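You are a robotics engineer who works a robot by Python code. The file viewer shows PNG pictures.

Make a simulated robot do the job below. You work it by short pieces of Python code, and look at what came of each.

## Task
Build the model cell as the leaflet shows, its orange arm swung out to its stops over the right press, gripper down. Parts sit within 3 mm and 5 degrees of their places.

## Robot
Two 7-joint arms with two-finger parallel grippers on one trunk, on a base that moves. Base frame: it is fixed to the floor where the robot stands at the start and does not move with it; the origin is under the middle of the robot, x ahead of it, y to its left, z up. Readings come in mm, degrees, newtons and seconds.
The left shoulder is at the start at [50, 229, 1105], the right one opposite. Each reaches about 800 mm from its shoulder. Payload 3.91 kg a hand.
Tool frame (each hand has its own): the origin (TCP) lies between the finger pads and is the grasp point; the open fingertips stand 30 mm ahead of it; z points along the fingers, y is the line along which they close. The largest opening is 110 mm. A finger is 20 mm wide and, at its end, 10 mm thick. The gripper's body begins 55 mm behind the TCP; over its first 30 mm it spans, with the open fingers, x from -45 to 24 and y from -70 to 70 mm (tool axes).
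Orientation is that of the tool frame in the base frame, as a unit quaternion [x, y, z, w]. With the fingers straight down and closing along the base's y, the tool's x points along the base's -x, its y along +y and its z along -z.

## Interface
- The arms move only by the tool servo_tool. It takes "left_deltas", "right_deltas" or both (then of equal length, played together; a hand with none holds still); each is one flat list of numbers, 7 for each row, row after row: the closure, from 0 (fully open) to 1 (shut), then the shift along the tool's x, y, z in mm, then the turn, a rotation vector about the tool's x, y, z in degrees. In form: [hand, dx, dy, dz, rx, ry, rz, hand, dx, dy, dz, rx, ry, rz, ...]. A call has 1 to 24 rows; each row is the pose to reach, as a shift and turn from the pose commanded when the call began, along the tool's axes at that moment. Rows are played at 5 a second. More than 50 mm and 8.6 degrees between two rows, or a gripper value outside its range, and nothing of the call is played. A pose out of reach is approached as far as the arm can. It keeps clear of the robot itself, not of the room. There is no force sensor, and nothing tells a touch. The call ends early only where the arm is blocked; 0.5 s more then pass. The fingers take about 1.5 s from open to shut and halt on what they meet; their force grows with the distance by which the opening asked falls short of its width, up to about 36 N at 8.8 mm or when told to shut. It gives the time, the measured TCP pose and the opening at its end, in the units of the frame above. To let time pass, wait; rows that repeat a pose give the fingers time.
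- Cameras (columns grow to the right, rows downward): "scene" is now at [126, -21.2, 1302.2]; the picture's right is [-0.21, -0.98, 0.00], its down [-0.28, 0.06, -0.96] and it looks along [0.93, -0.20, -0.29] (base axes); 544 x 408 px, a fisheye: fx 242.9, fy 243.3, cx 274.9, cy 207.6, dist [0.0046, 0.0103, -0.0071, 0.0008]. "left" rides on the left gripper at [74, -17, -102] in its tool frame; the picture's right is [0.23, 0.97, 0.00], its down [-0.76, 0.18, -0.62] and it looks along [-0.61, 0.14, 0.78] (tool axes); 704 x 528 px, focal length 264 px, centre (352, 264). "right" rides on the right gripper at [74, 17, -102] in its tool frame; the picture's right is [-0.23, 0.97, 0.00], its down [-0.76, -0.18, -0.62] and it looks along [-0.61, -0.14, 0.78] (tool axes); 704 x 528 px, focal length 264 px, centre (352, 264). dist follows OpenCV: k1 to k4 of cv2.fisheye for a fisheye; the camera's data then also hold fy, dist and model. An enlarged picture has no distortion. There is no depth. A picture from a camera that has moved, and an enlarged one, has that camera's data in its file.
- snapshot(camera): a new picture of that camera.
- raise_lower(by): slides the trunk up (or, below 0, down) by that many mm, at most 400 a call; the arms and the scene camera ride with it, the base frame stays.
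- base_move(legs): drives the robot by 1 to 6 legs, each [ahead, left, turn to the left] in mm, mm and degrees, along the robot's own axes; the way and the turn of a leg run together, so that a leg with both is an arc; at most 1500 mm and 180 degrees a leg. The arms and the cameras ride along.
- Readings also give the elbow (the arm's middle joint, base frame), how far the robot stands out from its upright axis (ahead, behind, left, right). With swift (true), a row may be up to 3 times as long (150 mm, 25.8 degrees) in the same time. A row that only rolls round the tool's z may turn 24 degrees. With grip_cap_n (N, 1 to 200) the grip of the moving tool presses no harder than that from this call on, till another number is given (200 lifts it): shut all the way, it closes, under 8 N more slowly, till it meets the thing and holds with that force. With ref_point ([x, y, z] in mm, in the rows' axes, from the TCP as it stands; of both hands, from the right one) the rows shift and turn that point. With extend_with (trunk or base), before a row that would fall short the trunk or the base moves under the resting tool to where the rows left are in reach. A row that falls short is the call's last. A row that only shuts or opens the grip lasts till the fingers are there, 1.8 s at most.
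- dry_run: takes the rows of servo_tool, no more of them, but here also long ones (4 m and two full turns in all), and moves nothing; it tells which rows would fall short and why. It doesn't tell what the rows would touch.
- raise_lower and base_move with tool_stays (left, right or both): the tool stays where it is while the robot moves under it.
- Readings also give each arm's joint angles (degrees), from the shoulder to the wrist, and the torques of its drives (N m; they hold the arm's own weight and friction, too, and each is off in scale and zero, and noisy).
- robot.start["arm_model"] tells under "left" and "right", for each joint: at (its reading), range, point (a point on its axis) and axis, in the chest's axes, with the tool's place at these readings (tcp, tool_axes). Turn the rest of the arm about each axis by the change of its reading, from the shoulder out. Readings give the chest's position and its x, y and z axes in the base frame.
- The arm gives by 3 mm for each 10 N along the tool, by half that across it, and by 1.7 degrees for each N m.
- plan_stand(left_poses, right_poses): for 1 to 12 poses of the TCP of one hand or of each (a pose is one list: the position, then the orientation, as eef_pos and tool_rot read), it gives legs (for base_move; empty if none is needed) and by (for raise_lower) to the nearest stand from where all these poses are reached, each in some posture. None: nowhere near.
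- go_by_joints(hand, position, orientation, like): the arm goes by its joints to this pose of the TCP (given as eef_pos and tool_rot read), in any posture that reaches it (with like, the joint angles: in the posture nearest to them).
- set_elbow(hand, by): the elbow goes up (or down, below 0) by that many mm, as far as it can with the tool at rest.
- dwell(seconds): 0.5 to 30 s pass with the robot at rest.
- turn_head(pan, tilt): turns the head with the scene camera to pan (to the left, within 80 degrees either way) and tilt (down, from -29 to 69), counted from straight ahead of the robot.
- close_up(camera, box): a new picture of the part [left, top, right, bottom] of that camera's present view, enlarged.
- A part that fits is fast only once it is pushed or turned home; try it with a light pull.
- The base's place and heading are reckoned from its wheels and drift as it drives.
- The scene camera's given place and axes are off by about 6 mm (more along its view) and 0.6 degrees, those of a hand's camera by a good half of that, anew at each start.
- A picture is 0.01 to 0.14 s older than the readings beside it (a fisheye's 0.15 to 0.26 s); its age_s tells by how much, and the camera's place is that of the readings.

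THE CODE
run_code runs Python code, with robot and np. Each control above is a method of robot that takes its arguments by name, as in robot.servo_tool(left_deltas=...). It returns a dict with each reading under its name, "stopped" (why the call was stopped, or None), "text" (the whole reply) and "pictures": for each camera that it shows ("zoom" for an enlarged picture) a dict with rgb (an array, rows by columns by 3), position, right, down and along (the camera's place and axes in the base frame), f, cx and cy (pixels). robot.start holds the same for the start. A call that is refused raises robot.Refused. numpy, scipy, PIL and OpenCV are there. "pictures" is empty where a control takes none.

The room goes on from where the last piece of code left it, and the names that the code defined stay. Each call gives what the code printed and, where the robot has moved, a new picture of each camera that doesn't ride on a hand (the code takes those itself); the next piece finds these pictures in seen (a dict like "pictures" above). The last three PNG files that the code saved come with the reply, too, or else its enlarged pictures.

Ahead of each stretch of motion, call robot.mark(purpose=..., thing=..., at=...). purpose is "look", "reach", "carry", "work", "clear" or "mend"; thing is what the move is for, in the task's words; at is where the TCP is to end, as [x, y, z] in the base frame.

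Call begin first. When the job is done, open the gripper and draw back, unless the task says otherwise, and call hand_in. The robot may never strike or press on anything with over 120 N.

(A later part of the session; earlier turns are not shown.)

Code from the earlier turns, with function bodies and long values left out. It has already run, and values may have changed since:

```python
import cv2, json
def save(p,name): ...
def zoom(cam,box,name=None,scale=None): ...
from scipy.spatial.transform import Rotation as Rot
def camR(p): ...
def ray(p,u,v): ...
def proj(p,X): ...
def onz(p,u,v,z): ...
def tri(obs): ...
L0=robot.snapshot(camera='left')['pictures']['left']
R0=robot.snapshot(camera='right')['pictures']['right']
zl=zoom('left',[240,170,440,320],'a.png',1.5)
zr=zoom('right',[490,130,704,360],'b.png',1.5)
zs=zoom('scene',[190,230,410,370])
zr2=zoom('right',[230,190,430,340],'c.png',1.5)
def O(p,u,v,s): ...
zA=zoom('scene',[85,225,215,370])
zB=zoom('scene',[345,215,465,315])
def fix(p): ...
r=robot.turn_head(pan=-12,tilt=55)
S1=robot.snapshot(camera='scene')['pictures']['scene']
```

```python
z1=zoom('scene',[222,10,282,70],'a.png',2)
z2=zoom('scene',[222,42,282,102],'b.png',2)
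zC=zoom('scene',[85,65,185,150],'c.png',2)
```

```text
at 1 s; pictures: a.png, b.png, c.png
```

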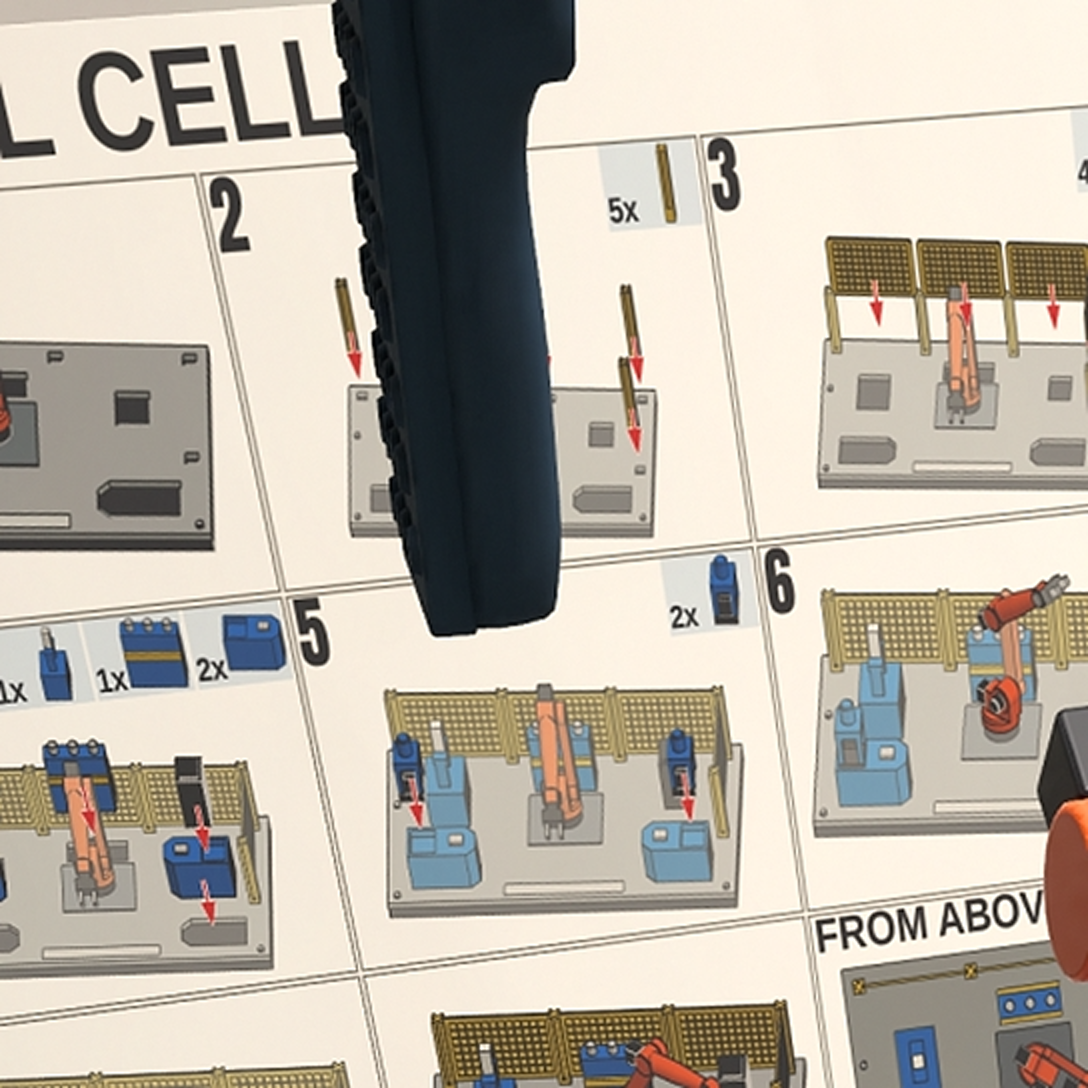

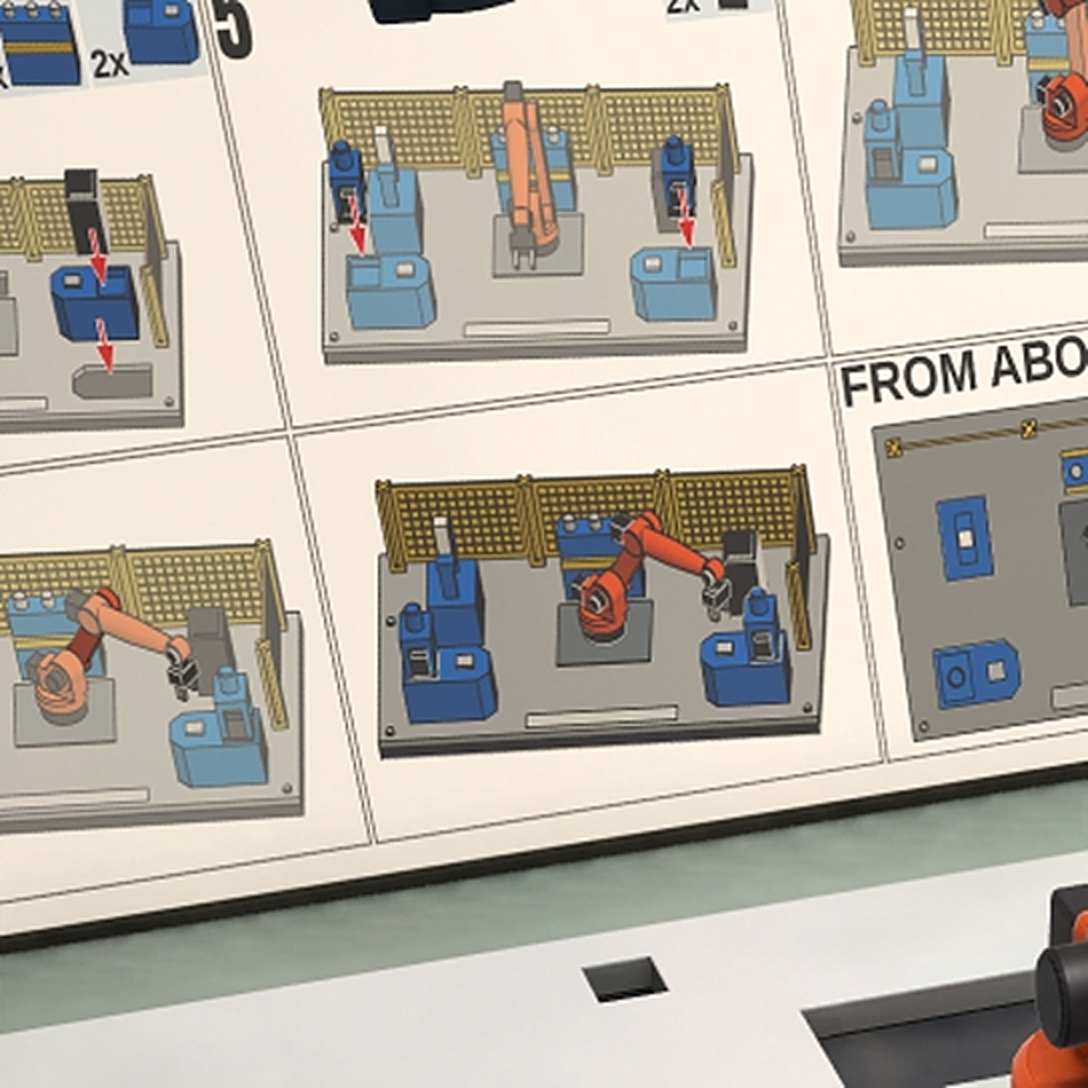

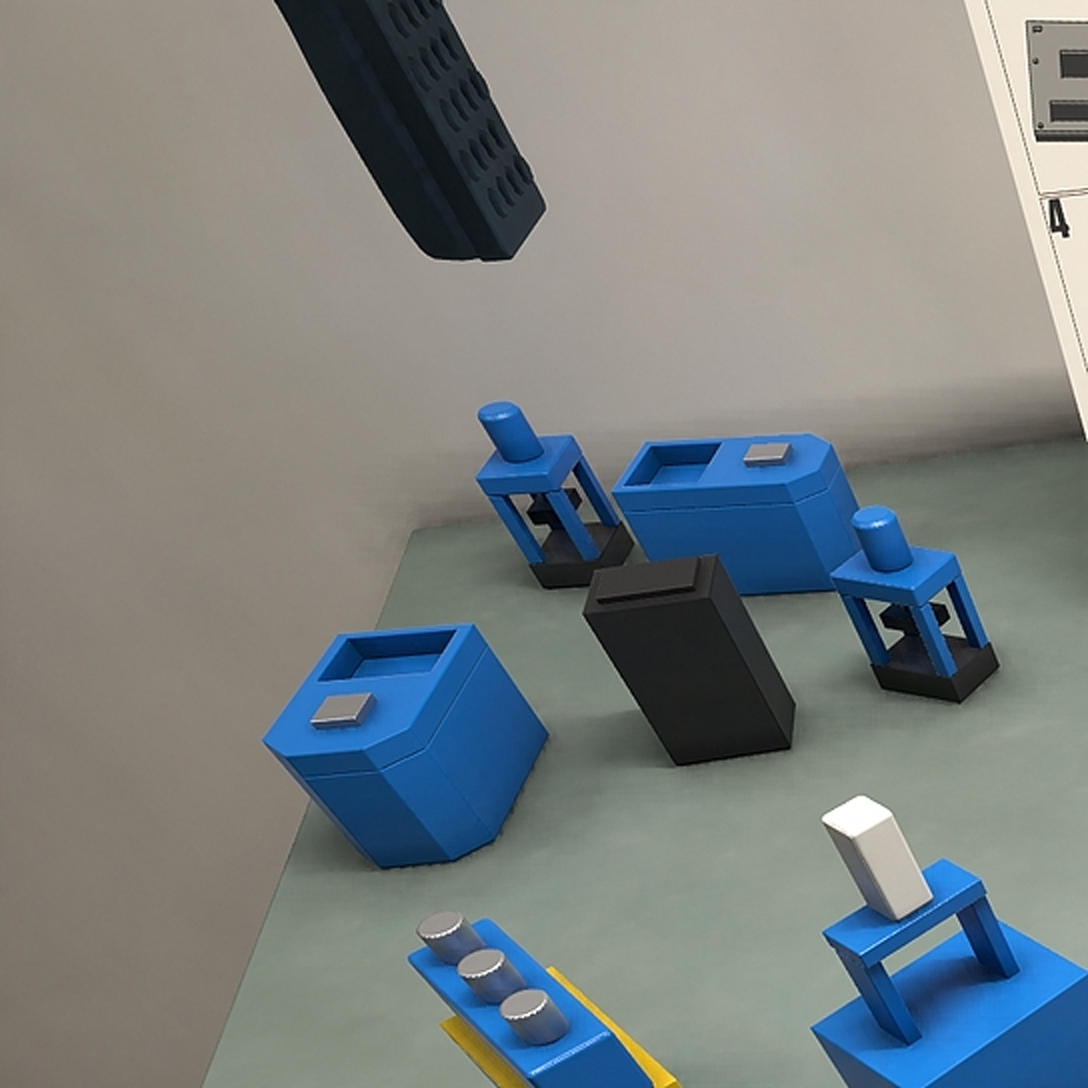

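```python
ST=dict(r)  if 'left_eef_pos' in r else None
ST=robot.snapshot(camera='scene'); print(ST.keys())
def Rz(a): return Rot.from_euler('z',a,degrees=True).as_matrix()
RD=np.array([[-1,0,0],[0,1,0],[0,0,-1.]])
def down(yaw): return Rz(yaw)@RD
def pose(h,s=None):
    s=s or ST
    return np.array(s[h+'_eef_pos'],float),Rot.from_quat(s[h+'_tool_rot']).as_matrix()
def rows_to(p0,R0,plist):
    out=[]
    for (p,R,g) in plist:
        out+= [float(g)]+list(map(float,R0.T@(np.array(p)-p0)))+list(map(float,Rot.from_matrix(R0.T@R).as_rotvec(degrees=True)))
    return out
ST=r
p0,Rr=pose('right')
pl=[([344,-150,900],RD,0),([300,-50,720],RD,0)]+[([x,-50,720],RD,0) for x in range(280,60,-15)]
d=robot.dry_run(right_deltas=rows_to(p0,Rr,pl)); print(d['text'])
q=Rot.from_matrix(down(6)).as_quat().tolist()
d=robot.plan_stand(left_poses=[[990,430,900]+q]); print(d['text'])
```

```text
dict_keys(['stopped', 'text', 'taken', 'pictures'])
right hand would fall short: row 2, 3, 4, 5, 6, 7, 8, 9, 10, 11, 12, 13, 14, 15, 16, 17 (row 2: joint 1, 2 at its end (1 is at the shoulder); short by 165.0 mm and 0.0 degrees; no clear posture reaches the last pose from here; it does with the base -141.0 mm ahead and 141.0 to the left; with extend_with the robot looks for a place from which the rows are in reach)
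legs: [[300.0, 750.0, 0.0], [0.0, 0.0, -90.0]]
by: 0.0
at 1 s; pictures: scene
```

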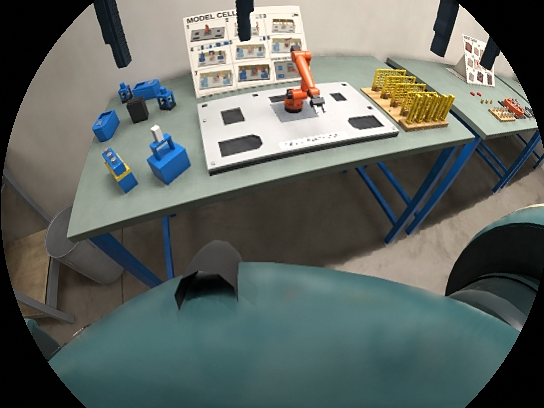

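```python
AM=robot.start['arm_model']
def fk(h,q,allp=False):
    m=AM[h]; Rm=np.eye(3); t=np.zeros(3); pts=[];axs=[]
    for i in range(7):
        a=np.array(m['axis'][i]);a/=np.linalg.norm(a); c=np.array(m['point'][i])
        pts.append(Rm@c+t); axs.append(Rm@a)
        Ri=Rot.from_rotvec(a*np.radians(q[i]-m['at'][i])).as_matrix()
        t=Rm@(c-Ri@c)+t; Rm=Rm@Ri
    p=Rm@np.array(m['tcp'])+t; Rt=Rm@np.array(m['tool_axes']).T
    return (p,Rt,np.array(pts),np.array(axs)) if allp else (p,Rt)
def ik(h,p,R,q0,it=60):
    lim=np.array(AM[h]['range']); q=np.array(q0,float)
    for k in range(it):
        pc,Rc,pts,axs=fk(h,q,True)
        e=np.r_[p-pc,300*Rot.from_matrix(R@Rc.T).as_rotvec()]
        if np.linalg.norm(e)<0.2: break
        J=np.vstack([np.cross(axs,pc-pts).T,300*axs.T])
        free=np.ones(7,bool)
        for _ in range(3):
            Jf=J*free; dq=np.degrees(Jf.T@np.linalg.solve(Jf@Jf.T+np.eye(6)*100,e))
            bad=((q<=lim[:,0]+1e-6)&(dq<0))|((q>=lim[:,1]-1e-6)&(dq>0))
            if not (bad&free).any(): break
            free&=~bad
        s=np.abs(dq).max(); 
        if s>15: dq*=15/s
        q=np.clip(q+dq,lim[:,0],lim[:,1])
    return q,np.linalg.norm(e)
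for h in ('left','right'):
    p,Rt,pts,axs=fk(h,AM[h]['at'],True); print(h,np.linalg.norm(pts[3]-pts[1]),np.linalg.norm(pts[5]-pts[3]),np.linalg.norm(p-pts[5]))
def Q(R): return Rot.from_matrix(R).as_quat().tolist()
for P in ([[800,-229,950]],[[850,-229,950]],[[900,-229,950]],[[950,-229,950]],[[1000,-229,950]],[[775,60,950],[830,-420,950],[830,-610,930],[600,-720,950]]):
    d=robot.plan_stand(right_poses=[p+Q(down(6)) for p in P]); print(P,d['text'].replace('\n',' '))
```

```text
left 310.6720618272586 300.64296100191666 190.00002631578766
right 310.6626627066729 300.68993997139313 190.0
[[800, -229, 950]] legs: [[300.0, 0.0, 0.0]] by: 0.0
[[850, -229, 950]] legs: [[300.0, -75.0, 0.0], [0.0, 0.0, 15.0]] by: 0.0
[[900, -229, 950]] legs: [[300.0, -75.0, 0.0], [0.0, 0.0, 15.0]] by: 0.0
[[950, -229, 950]] legs: [[225.0, -150.0, 0.0], [0.0, 0.0, 60.0]] by: 0.0
[[1000, -229, 950]] legs: [[225.0, -150.0, 0.0], [0.0, 0.0, 60.0]] by: 0.0
[[775, 60, 950], [830, -420, 950], [830, -610, 930], [600, -720, 950]] legs: [[300.0, -75.0, 0.0], [0.0, 0.0, 15.0]] by: 0.0
at 1 s; pictures: scene
```

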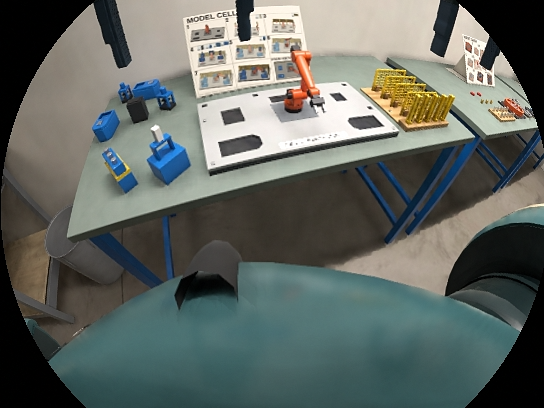

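```python
import itertools
rng=np.random.default_rng(0)
def T2B(u,v,z,o=(493.6,53.3),a=5.7): return np.r_[np.array(o)+Rz(a)[:2,:2]@[u,v],z]
def tochest(p,R,stand,zc=1105):
    Rb=Rz(stand[2]); return Rb.T@(np.array(p)-[stand[0],stand[1],zc]),Rb.T@R
def margin(h,q):
    lim=np.array(AM[h]['range']); return np.minimum(q-lim[:,0],lim[:,1]-q)
def sols(h,p,R,n=12):
    lim=np.array(AM[h]['range']); out=[]
    for k in range(n):
        q0=AM[h]['at'] if k==0 else rng.uniform(lim[:,0],lim[:,1])*0.8
        q,e=ik(h,p,R,q0,40)
        if e<1: out.append(q)
    return out
pts={'post1':[582,-534,955],'post5':[600,-706,955],'pan1':[645,-617,940],'pan4':[830,-598,940],'h1':T2B(288,-22,960),'h4':T2B(288,-505,960),'h5':T2B(127,-505,960),'p1':T2B(288,-102,1050)}
for stand in [(295,-75,15),(300,-100,6)]:
  print(stand)
  for yaw in (5.7,95.7,-84.3):
    q=np.array(AM['right']['at']); 
    for n,p in pts.items():
        pc,Rc=tochest(p,down(yaw),stand)
        q1,e=ik('right',pc,Rc,q,150)
        print(' ',yaw,n,q1.round(0),round(e,1))
```

```text
(295, -75, 15)
  5.7 post1 [ -66.   51.   88.  127.  -92.  113. -172.] 7.4
  5.7 post5 [ -66.   59.   87.  107. -102.  112. -172.] 124.5
  5.7 pan1 [ -66.   62.   82.  110.  -99.  107. -172.] 55.9
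  5.7 pan4 [ -32.   93.   34.   81.  -92.   91. -172.] 51.8
  5.7 h1 [ -66.  147.   70.  104.  -73.   68. -105.] 120.3
  5.7 h4 [ -30.  115.   19.   92.  -69.   76. -160.] 0.1
  5.7 h5 [ -36.   70.   57.  126.  -92.  114. -150.] 0.0
  5.7 p1 [ -66.  147.   82.   95.  -70.   88. -109.] 53.5
  95.7 post1 [ -66.   96.   84.  144.  -70.  115. -172.] 262.0
  95.7 post5 [ -20.  140.  -79.   88. -164.  -52. -172.] 0.0
  95.7 pan1 [ -23.  147.  -67.  100. -164.  -43. -163.] 13.5
  95.7 pan4 [ -47.  146.  -44.   67. -164.  -60. -141.] 0.0
  95.7 h1 [ -66.  147.   72.  114.  -84.   66. -172.] 142.7
  95.7 h4 [ -37.  147.  -31.   86. -164.  -49. -135.] 101.0
  95.7 h5 [ -66.  105.   75.  144.  -84.  105. -172.] 198.3
  95.7 p1 [ -66.  147.   85.  110.  -77.   86. -172.] 111.6
  -84.3 post1 [ 59. 136. -71. 126. -74.  75. -89.] 0.0
  -84.3 post5 [  60.  126.  -76.   88.  -72.   80. -119.] 0.0
  -84.3 pan1 [  52.  124.  -69.  102.  -72.   74. -101.] 0.0
  -84.3 pan4 [ -28.  105.   13.   67.  -71.   81. -100.] 0.0
  -84.3 h1 [-66. 147.  70. 104. -73.  68. -15.] 120.3
  -84.3 h4 [-26. 125.   6.  92. -57.  67. -75.] 0.1
  -84.3 h5 [ 35. 119. -41. 126. -73.  74. -65.] 0.0
  -84.3 p1 [-66. 147.  82.  95. -70.  88. -19.] 53.5
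(300, -100, 6)
  5.7 post1 [ -54.   65.   73.  129.  -91.  112. -164.] 0.1
  5.7 post5 [ -66.   70.   81.  107.  -98.  107. -172.] 90.4
  5.7 pan1 [ -66.   75.   76.  109.  -94.  101. -172.] 24.7
  5.7 pan4 [ -66.  109.   62.   77.  -84.   85. -172.] 36.5
  5.7 h1 [ -66.  147.   73.  109.  -73.   62. -107.] 198.1
  5.7 h4 [ -46.  133.   29.   87.  -58.   70. -161.] 0.0
  5.7 h5 [  -6.  103.    8.  124.  -78.   84. -144.] 0.1
  5.7 p1 [ -66.  147.   83.  102.  -70.   78. -112.] 131.3
  95.7 post1 [  85.   71.  -68.  144.  -74.  115. -172.] 230.2
  95.7 post5 [ 121.   74. -147.  144. -119.   98. -172.] 353.1
  95.7 pan1 [ -28.  147.  -52.   99. -164.  -41. -161.] 52.5
  95.7 pan4 [ -59.  147.  -28.   50. -164.  -70. -138.] 49.8
  95.7 h1 [ -66.  147.   73.  120.  -87.   59. -172.] 216.0
  95.7 h4 [ -32.  147.  -13.  118. -131.    2. -172.] 170.6
  95.7 h5 [ -19.  147.  -28.  140. -137.    9. -172.] 126.4
  95.7 p1 [ -66.  147.   85.  116.  -80.   76. -172.] 170.5
  -84.3 post1 [ 45. 123. -53. 129. -74.  73. -79.] 0.0
  -84.3 post5 [  47.  117.  -61.   94.  -72.   79. -110.] 0.0
  -84.3 pan1 [ 36. 113. -49. 105. -75.  76. -92.] 0.0
  -84.3 pan4 [ -47.  125.   17.   66.  -52.   71. -101.] 0.0
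  -84.3 h1 [-66. 147.  73. 109. -73.  62. -17.] 198.1
  -84.3 h4 [-41. 142.  15.  87. -45.  62. -78.] 0.1
  -84.3 h5 [ -5. 123.  -5. 124. -66.  65. -61.] 0.1
  -84.3 p1 [-66. 147.  83. 102. -70.  78. -22.] 131.3
at 1 s; pictures: none, as the robot has not moved
```

```python
for h in ('left','right'):
    p,Rt,pts_,axs=fk(h,np.zeros(7),True); print(h,p,'\n',Rt,'\n',pts_,'\n',axs)
```

```text
left [  50.1   229.01 -800.01] 
 [[-1. -0.  0.]
 [-0.  1. -0.]
 [-0. -0. -1.]] 
 [[  50.    164.6     0.  ]
 [  50.    229.      0.  ]
 [  49.96  229.02  -93.  ]
 [  70.02  229.03 -310.03]
 [  50.01  229.03 -405.98]
 [  50.06  229.07 -610.01]
 [  50.09  229.07 -665.01]] 
 [[ 0. -1.  0.]
 [ 1.  0.  0.]
 [-0. -0.  1.]
 [ 0. -1. -0.]
 [-0. -0.  1.]
 [ 0. -1. -0.]
 [-0.  0.  1.]]
right [  50.03 -228.96 -800.05] 
 [[-1.  0.  0.]
 [ 0.  1.  0.]
 [-0.  0. -1.]] 
 [[  50.   -164.6     0.  ]
 [  50.   -229.      0.  ]
 [  49.98 -228.97  -93.02]
 [  69.96 -228.99 -310.02]
 [  49.94 -229.02 -406.03]
 [  50.03 -228.97 -610.05]
 [  50.04 -228.98 -665.05]] 
 [[ 0. -1.  0.]
 [-1.  0.  0.]
 [-0. -0. -1.]
 [-0. -1.  0.]
 [ 0. -0. -1.]
 [-0. -1.  0.]
 [ 0.  0. -1.]]
at 1 s; pictures: none, as the robot has not moved
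```

```python
LIM=np.array(AM['left']['range'])
def Ry(a): a=np.radians(a); return np.array([[np.cos(a),0,np.sin(a)],[0,1,0],[-np.sin(a),0,np.cos(a)]])
def Rx(a): a=np.radians(a); return np.array([[1,0,0],[0,np.cos(a),-np.sin(a)],[0,np.sin(a),np.cos(a)]])
def Rz(a): a=np.radians(a); return np.array([[np.cos(a),-np.sin(a),0],[np.sin(a),np.cos(a),0],[0,0,1]])
def wrap(a): return (np.array(a)+180)%360-180
_q4=np.linspace(7.6,170,1000); _d=np.array([np.linalg.norm(np.array([20,0,-310])+Ry(-a)@[-20,0,-300]) for a in _q4])
def fk2(h,q):
    s=1 if h=='left' else -1; S=np.array([50,229*s,0.])
    R3=Ry(-q[0])@Rx(s*q[1])@Rz(s*q[2]); E=S+R3@[20,0,-310]; R4=R3@Ry(-q[3]); W=E+R4@[-20,0,-300]
    R7=R4@Rz(s*q[4])@Ry(-q[5])@Rz(s*q[6]); return W+R7@[0,0,-190],R7@RD,E,W
def ikall(h,p,R,step=6):
    s=1 if h=='left' else -1; S=np.array([50,229*s,0.]); W=np.array(p)-190*R[:,2]; v=W-S; d=np.linalg.norm(v)
    if d>_d[0]: return []
    q4=np.interp(-d,-_d,_q4); w=np.array([20,0,-310])+Ry(-q4)@[-20,0,-300]; w/=np.linalg.norm(w); n=v/d
    A=np.array([w,[0,1,0],np.cross(w,[0,1,0])]).T
    side=np.cross([0,0,1],n); side/=np.linalg.norm(side)
    out=[]
    for psi in np.arange(-180,180,step):
        yv=np.cos(np.radians(psi))*side+np.sin(np.radians(psi))*np.cross(n,side)
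        R3=np.array([n,yv,np.cross(n,yv)]).T@A.T
        b=np.degrees(np.arcsin(np.clip(-R3[1,2],-1,1))); a=np.degrees(np.arctan2(R3[0,2],R3[2,2])); c=np.degrees(np.arctan2(R3[1,0],R3[1,1]))
        M=(R3@Ry(-q4)).T@R@RD
        be=np.degrees(np.arccos(np.clip(M[2,2],-1,1))); al=np.degrees(np.arctan2(M[1,2],M[0,2])); ga=np.degrees(np.arctan2(M[2,1],-M[2,0]))
        E=S+R3@[20,0,-310]
        for (a1,b1,c1) in ((a,b,c),(a+180,180-b,c+180)):
            for (a2,b2,c2) in ((al,be,ga),(al+180,-be,ga+180)):
                q=wrap([-a1,s*b1,s*c1,q4,s*a2,-b2,s*c2]); m=np.minimum(q-LIM[:,0],LIM[:,1]-q).min()
                if m>0: out.append((m,psi,q,E))
    return out
print(fk2('right',AM['right']['at'])[0],fk2('left',AM['left']['at'])[0])
def best(h,p,R,stand,zc=1105,f=None):
    pc,Rc=tochest(p,R,stand,zc); s=[x for x in ikall(h,pc,Rc) if x[2][5]>0 and (f is None or f(x))]
    return max(s,key=lambda x:x[0]) if s else None
for stand in [(295,-75,15)]:
  for yaw in (5.7,95.7,-84.3):
    for n,p in pts.items():
        o=[]
        for f in (lambda x:x[2][1]<90,lambda x:x[2][1]>90):
            b=best('right',p,down(yaw),stand,f=f); o.append('none' if b is None else f'{b[0]:.0f} psi{b[1]} {b[2].round(0)} Ez{b[3][2]:.0f}')
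        print(yaw,n,' | '.join(o))
```

```text
[ 343.72 -335.97   96.86] [351.62  24.23  99.11]
5.7 post1 18 psi90 [ 94.   8.  83. 126.  83.  93.  55.] Ez21 | 2 psi-138 [ 30. 145. -65. 126. -57.  52. 170.] Ez215
5.7 post5 45 psi126 [125.  36.  92.  88.  59.  69.  72.] Ez136 | 20 psi-114 [ 55. 127. -76.  88. -69.  77. 150.] Ez100
5.7 pan1 42 psi120 [117.  20.  98. 102.  68.  69.  73.] Ez125 | 13 psi-144 [ 17. 134. -62. 102. -47.  53. 156.] Ez195
5.7 pan4 39 psi120 [109.  21. 107.  67.  63.  76. 108.] Ez88 | 18 psi-156 [-32. 129. -22.  67. -27.  62. 153.] Ez151
5.7 h1 31 psi-108 [ 105.    8. -104.   73.  -73.   83. -108.] Ez74 | none
5.7 h4 20 psi138 [127.  -3. 126.  92.  49.  62. 123.] Ez175 | 14 psi-102 [ -43.  107.   40.   92.  -78.   85. -158.] Ez66
5.7 h5 18 psi150 [145.  -3. 124. 126.  45.  44. 104.] Ez249 | 18 psi-108 [  40.  116.  -44.  126.  -74.   78. -154.] Ez104
5.7 p1 31 psi-120 [ 123.   18. -114.   82.  -57.   84. -116.] Ez158 | none
95.7 post1 18 psi90 [ 94.   8.  83. 126.  83.  93. -35.] Ez21 | 16 psi-84 [ 93. 130. -83. 126. -86.  99.  95.] Ez-6
95.7 post5 45 psi126 [125.  36.  92.  88.  59.  69. -18.] Ez136 | 23 psi-96 [ 76. 124. -79.  88. -82.  89.  64.] Ez41
95.7 pan1 42 psi120 [117.  20.  98. 102.  68.  69. -17.] Ez125 | 27 psi-96 [ 76. 120. -79. 102. -84.  87.  82.] Ez36
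95.7 pan4 39 psi120 [109.  21. 107.  67.  63.  76.  18.] Ez88 | 37 psi-120 [-26. 110.   3.  67. -63.  76.  78.] Ez88
95.7 h1 18 psi-138 [ 120.   -0. -129.   73.  -46.   68.  152.] Ez146 | none
95.7 h4 22 psi-96 [ 126.   76. -125.   92.  -82.   90.  113.] Ez45 | 32 psi-114 [-31. 115.  20.  92. -69.  77. 110.] Ez107
95.7 h5 18 psi150 [145.  -3. 124. 126.  45.  44.  14.] Ez249 | 18 psi-126 [ 21. 128. -36. 126. -65.  62. 110.] Ez177
95.7 p1 21 psi-132 [ 130.   14. -126.   82.  -47.   77.  149.] Ez188 | none
-84.3 post1 18 psi90 [ 94.   8.  83. 126.  83.  93. 145.] Ez21 | 16 psi-84 [ 93. 130. -83. 126. -86.  99. -85.] Ez-6
-84.3 post5 17 psi90 [ 94.  37.  84.  88.  87.  93. 155.] Ez21 | 23 psi-96 [  76.  124.  -79.   88.  -82.   89. -116.] Ez41
-84.3 pan1 14 psi84 [ 87.  19.  84. 102.  91.  97. 158.] Ez-11 | 27 psi-96 [ 76. 120. -79. 102. -84.  87. -98.] Ez36
-84.3 pan4 23 psi-90 [ 111.   84. -110.   67.  -88.   92.  -98.] Ez13 | 37 psi-120 [ -26.  110.    3.   67.  -63.   76. -102.] Ez88
-84.3 h1 31 psi-108 [ 105.    8. -104.   73.  -73.   83.  -18.] Ez74 | none
-84.3 h4 22 psi-96 [ 126.   76. -125.   92.  -82.   90.  -67.] Ez45 | 32 psi-114 [-31. 115.  20.  92. -69.  77. -70.] Ez107
-84.3 h5 16 psi162 [ 154.    3.  130.  126.   30.   38. -153.] Ez271 | 18 psi-126 [ 21. 128. -36. 126. -65.  62. -70.] Ez177
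-84.3 p1 31 psi-120 [ 123.   18. -114.   82.  -57.   84.  -26.] Ez158 | none
at 1 s; pictures: none, as the robot has not moved
```

```python
VIEWS=[]
def bbox(p,X,pad=4):
    uv=proj(p,X); return [uv[:,0].min()-pad,uv[:,1].min()-pad,uv[:,0].max()+pad,uv[:,1].max()+pad]
def addview(cam,boxes,stand,name=None):
    full=robot.snapshot(camera=cam)['pictures'][cam]
    v=dict(cam=cam,stand=stand,full=full,tiles=[zoom(cam,b) for b in boxes],name=name,st=ST); VIEWS.append(v); return v
addview('left',[[30,160,190,280],[230,180,390,300]],0,'L0')
addview('right',[[300,215,420,305],[490,145,650,265],[390,200,510,290]],0,'R0')
addview('scene',[[190,90,280,180],[250,65,340,155],[315,65,405,155]],0,'S1')
robot.mark(purpose='reach',thing='fence posts in the rack',at=[714,-310,1203])
ST=robot.base_move(legs=[[286,-113,15]]); print(ST['text'])
L1=robot.snapshot(camera='left')['pictures']['left']; R1=robot.snapshot(camera='right')['pictures']['right']
save(L1,'a.png'); save(R1,'b.png')
```

```text
clock: 3.8
left_eef_pos: [624.2, 46.4, 1203.5]
left_tool_rot: [-0.136, 0.991, 0.0, 0.0]
left_width: 109.8
left_joint angles: [118.7, 14.7, -70.1, 88.4, -59.9, 115.2, -94.4]
left_joint torques: [11.14, 1.67, 4.95, -3.09, -0.03, -0.08, -0.09]
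left_elbow: [513.7, 291.4, 1257.9]
right_eef_pos: [714.2, -301.7, 1201.4]
right_tool_rot: [-0.137, 0.991, 0.0, 0.0]
right_width: 110.2
right_joint angles: [-4.5, 129.7, 32.0, 99.6, -45.3, 103.3, -151.6]
right_joint torques: [5.86, 6.9, 4.25, -3.36, 0.05, 0.01, -0.06]
right_elbow: [498.5, -493.5, 1308.9]
trunk travel left (down, up): [-325.0, 178.0]
robot x, y, heading: [293.0, -68.9, 16.0]
stands out: [397.0, 295.0, 355.0, 535.0]
chest position: [291.8, -71.7, 1106.0]
chest axes: [[0.9628, 0.2702, -0.0002], [-0.2702, 0.9628, 0.0001], [0.0003, -0.0001, 1.0]]
head pan, tilt: [-12.0, 54.9]
at 4 s; pictures: scene, a.png, b.png
```

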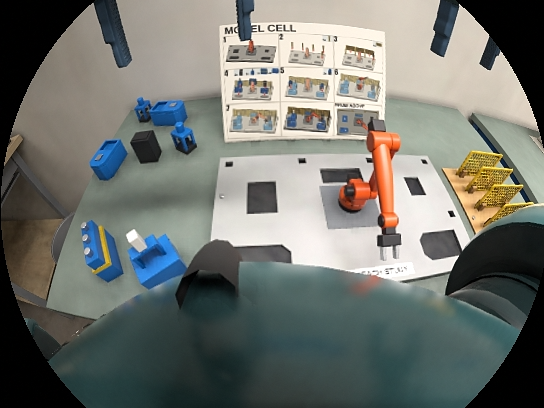

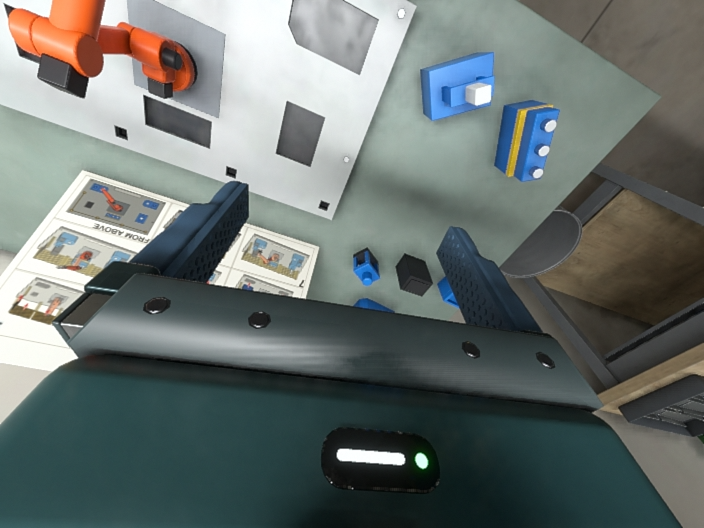

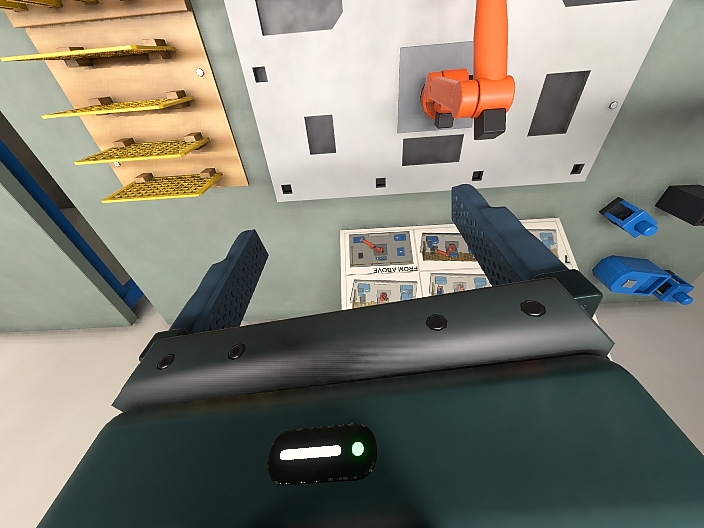

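```python
addview('left',[[100,60,260,190],[260,90,420,225],[270,0,430,100],[90,0,250,120]],1,'L1')
addview('right',[[235,0,355,90],[240,55,360,160],[265,130,400,210],[390,120,510,210],[510,60,650,190],[380,35,500,140]],1,'R1')
addview('scene',[[205,145,295,235],[295,145,385,235],[385,145,475,235],[200,205,300,275],[395,205,480,290]],1,'S2')
z1=zoom('scene',[330,100,388,146],'a.png',2)
z2=zoom('scene',[331,65,389,108],'b.png',2)
z3=zoom('right',[340,225,425,285]); save(cv2.resize(z3['rgb'][::-1,::-1],None,fx=1.5,fy=1.5,interpolation=cv2.INTER_CUBIC),'c.png')
```

```text
at 4 s; pictures: a.png, b.png, c.png
```

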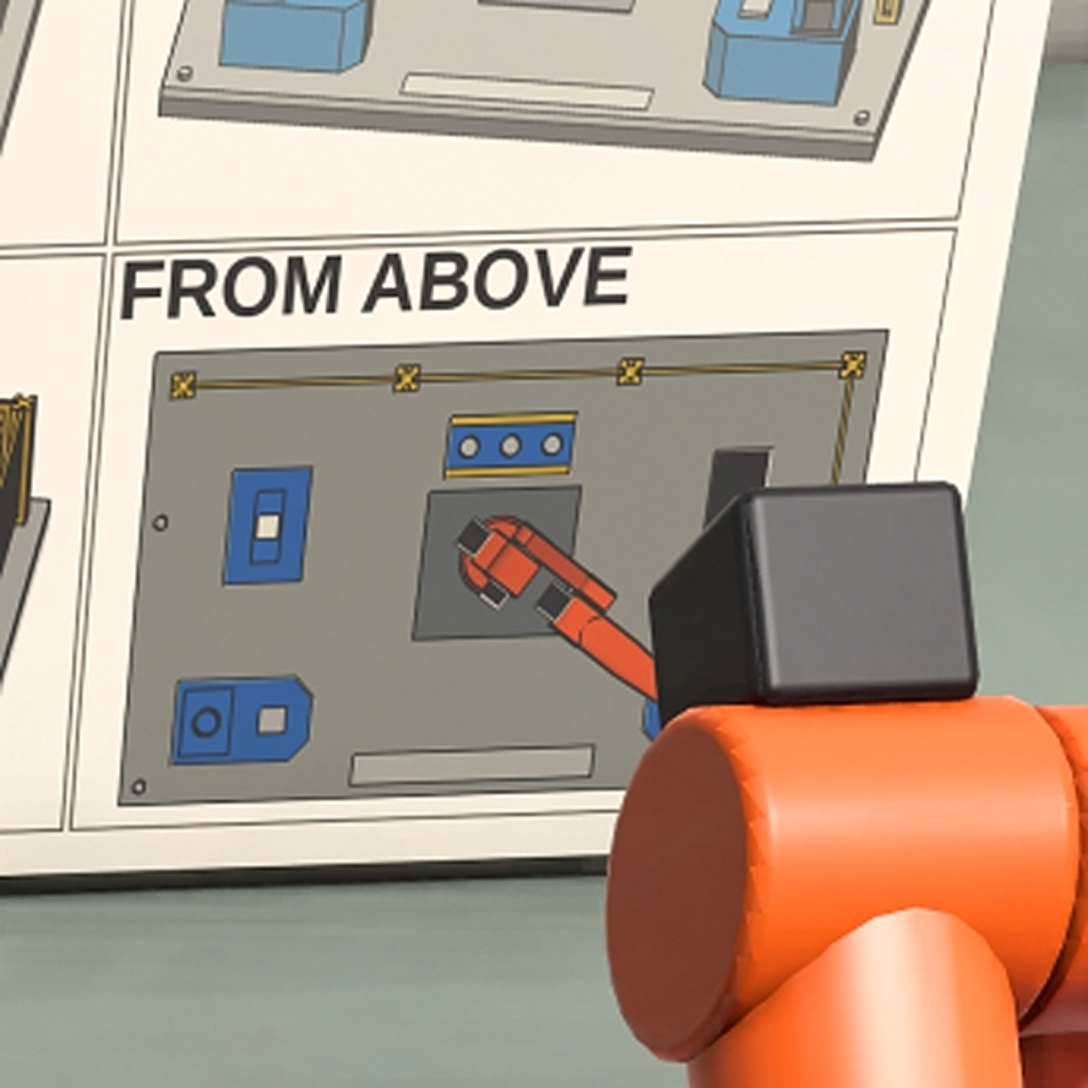

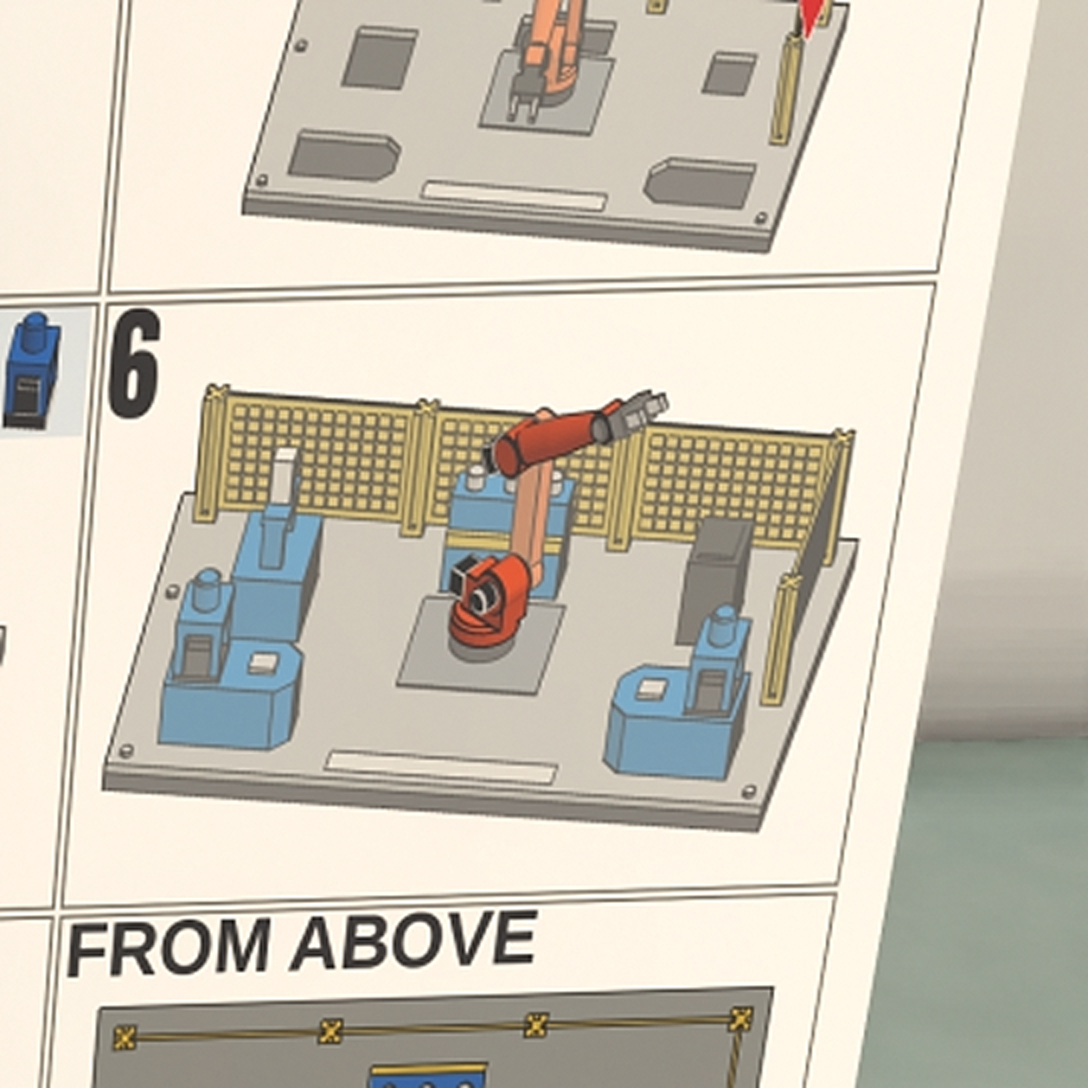

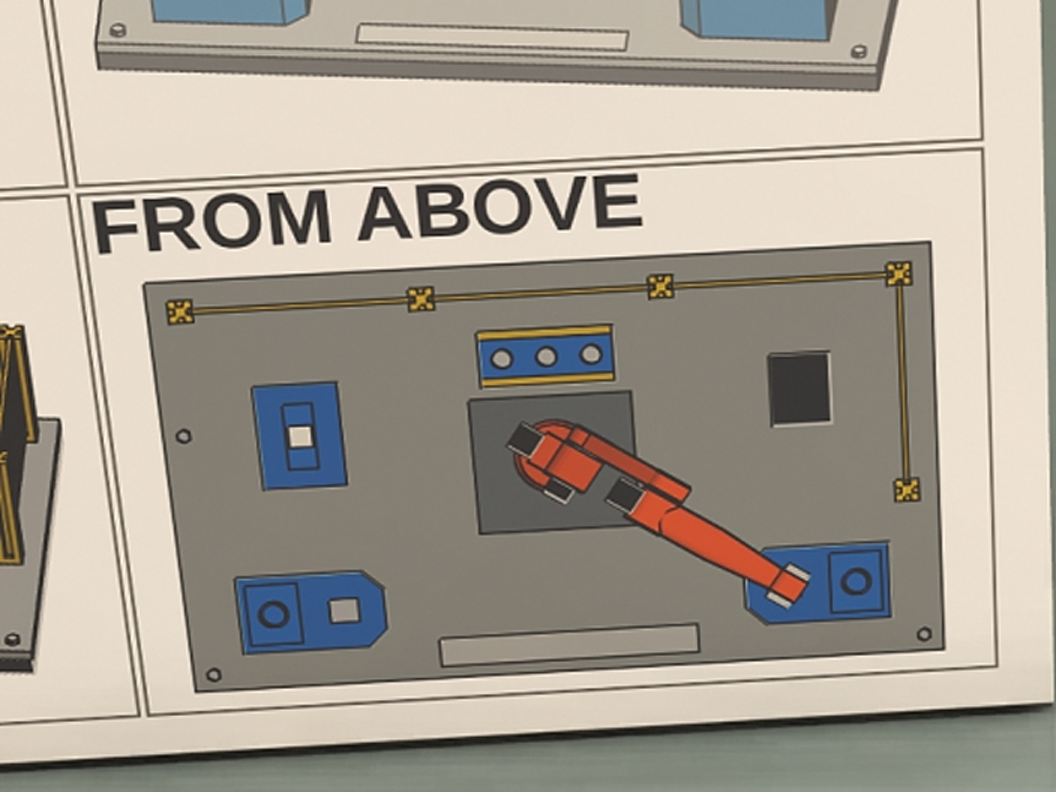

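```python
LF={'above':z3,'six':z2}
LF['seven']=zoom('scene',[224,100,280,140],'a.png',2)
LF['final']=zoom('scene',[280,98,336,138],'b.png',2)
LF['one']=zoom('scene',[224,34,280,70],'c.png',2)
```

```text
at 4 s; pictures: a.png, b.png, c.png
```

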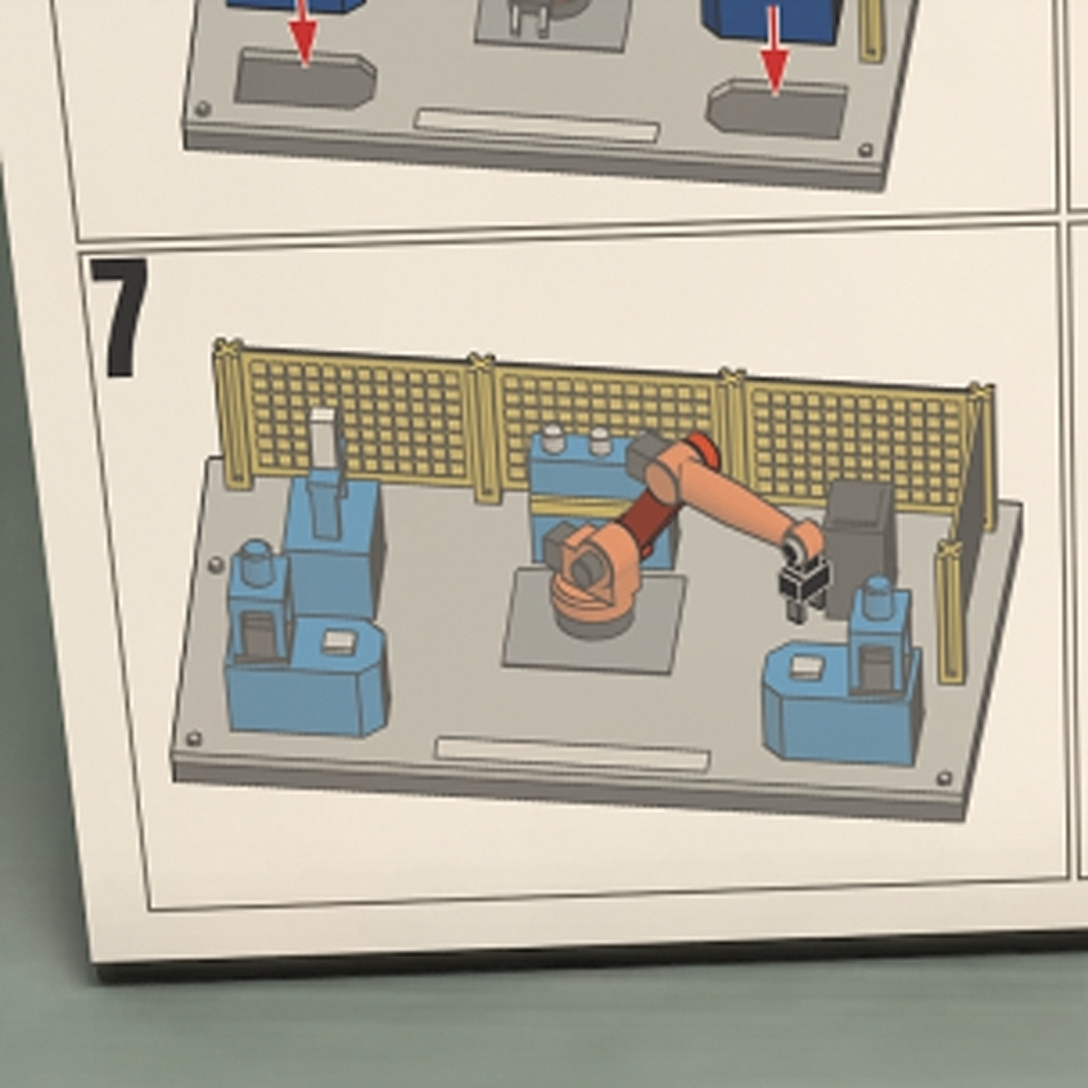

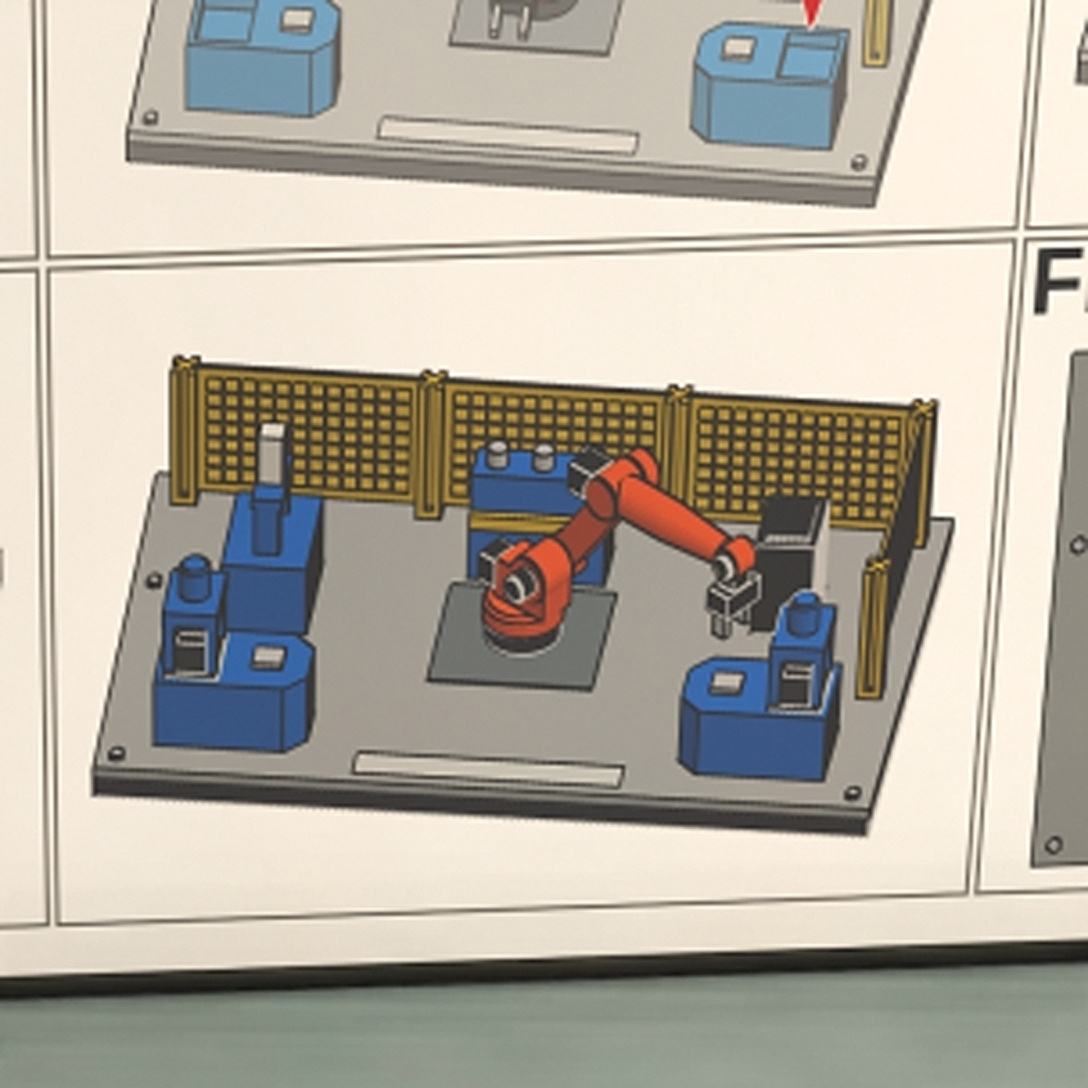

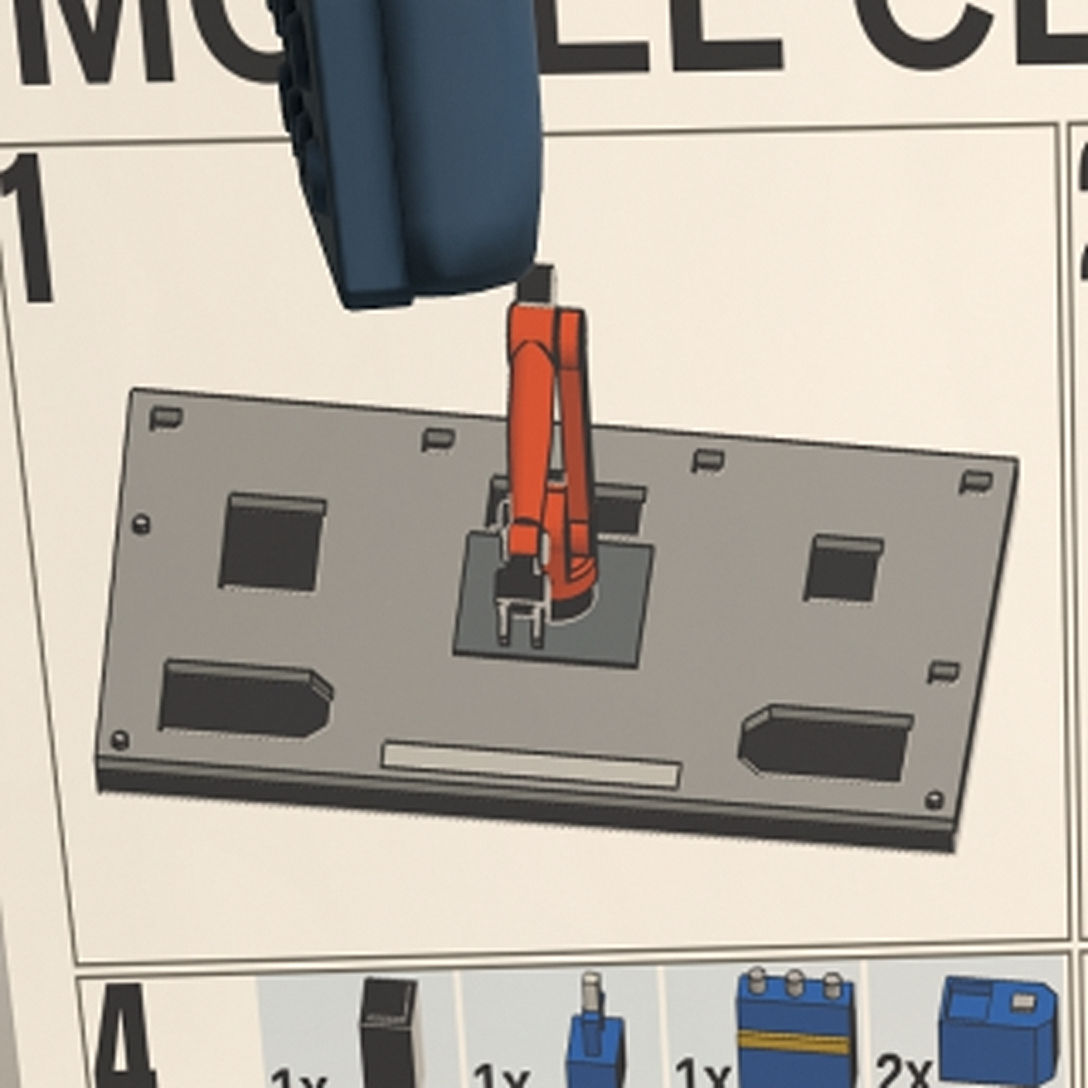

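```python
print(onz(R1,585,181,868),onz(R1,277,202,868),onz(L1,416,3,868),onz(L1,333,220,868))
def ortho(pics,o,a,xr,yr,z,res=0.5):
    xs=np.arange(xr[1],xr[0],-res); ys=np.arange(yr[1],yr[0],-res); Y,X=np.meshgrid(ys,xs)
    P=np.stack([X.ravel(),Y.ravel(),np.zeros(X.size)],1)@Rz(a).T+[o[0],o[1],z]
    out=np.zeros(X.shape+(3,),np.uint8)
    for p in pics:
        uv=(proj(p,P)-0.5).reshape(X.shape+(2,)).astype(np.float32); H,W=p['rgb'].shape[:2]
        ok=(uv[...,0]>=0)&(uv[...,0]<=W-1)&(uv[...,1]>=0)&(uv[...,1]<=H-1)&(((P-p['position'])@p['along']).reshape(X.shape)>0)
        im=cv2.remap(p['rgb'],uv[...,0],uv[...,1],cv2.INTER_LINEAR); out[ok]=im[ok]
    return out
V={v['name']:v for v in VIEWS}
FLc=onz(R1,585,181,868); FRc=onz(R1,277,202,868); a0=np.degrees(np.arctan2(*(FLc-FRc)[[1,0]]))-90; print(a0,np.linalg.norm(FLc-FRc))
o0=(FLc+FRc)/2-Rz(a0)@[155,0,0]; print(o0)
save(ortho([R1]+V['R1']['tiles'],o0,a0,(-180,180),(-280,280),868),'a.png')
save(ortho([L1]+V['L1']['tiles'],o0,a0,(-180,180),(-280,280),868),'b.png')
```

```text
[788.17  93.56 868.  ] [ 850.64 -429.53  868.  ] [480.34  54.25 868.  ] [788.57  96.49 868.  ]
6.809812265998559 526.80733756174
[ 665.5  -186.36  868.  ]
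at 4 s; pictures: a.png, b.png
```

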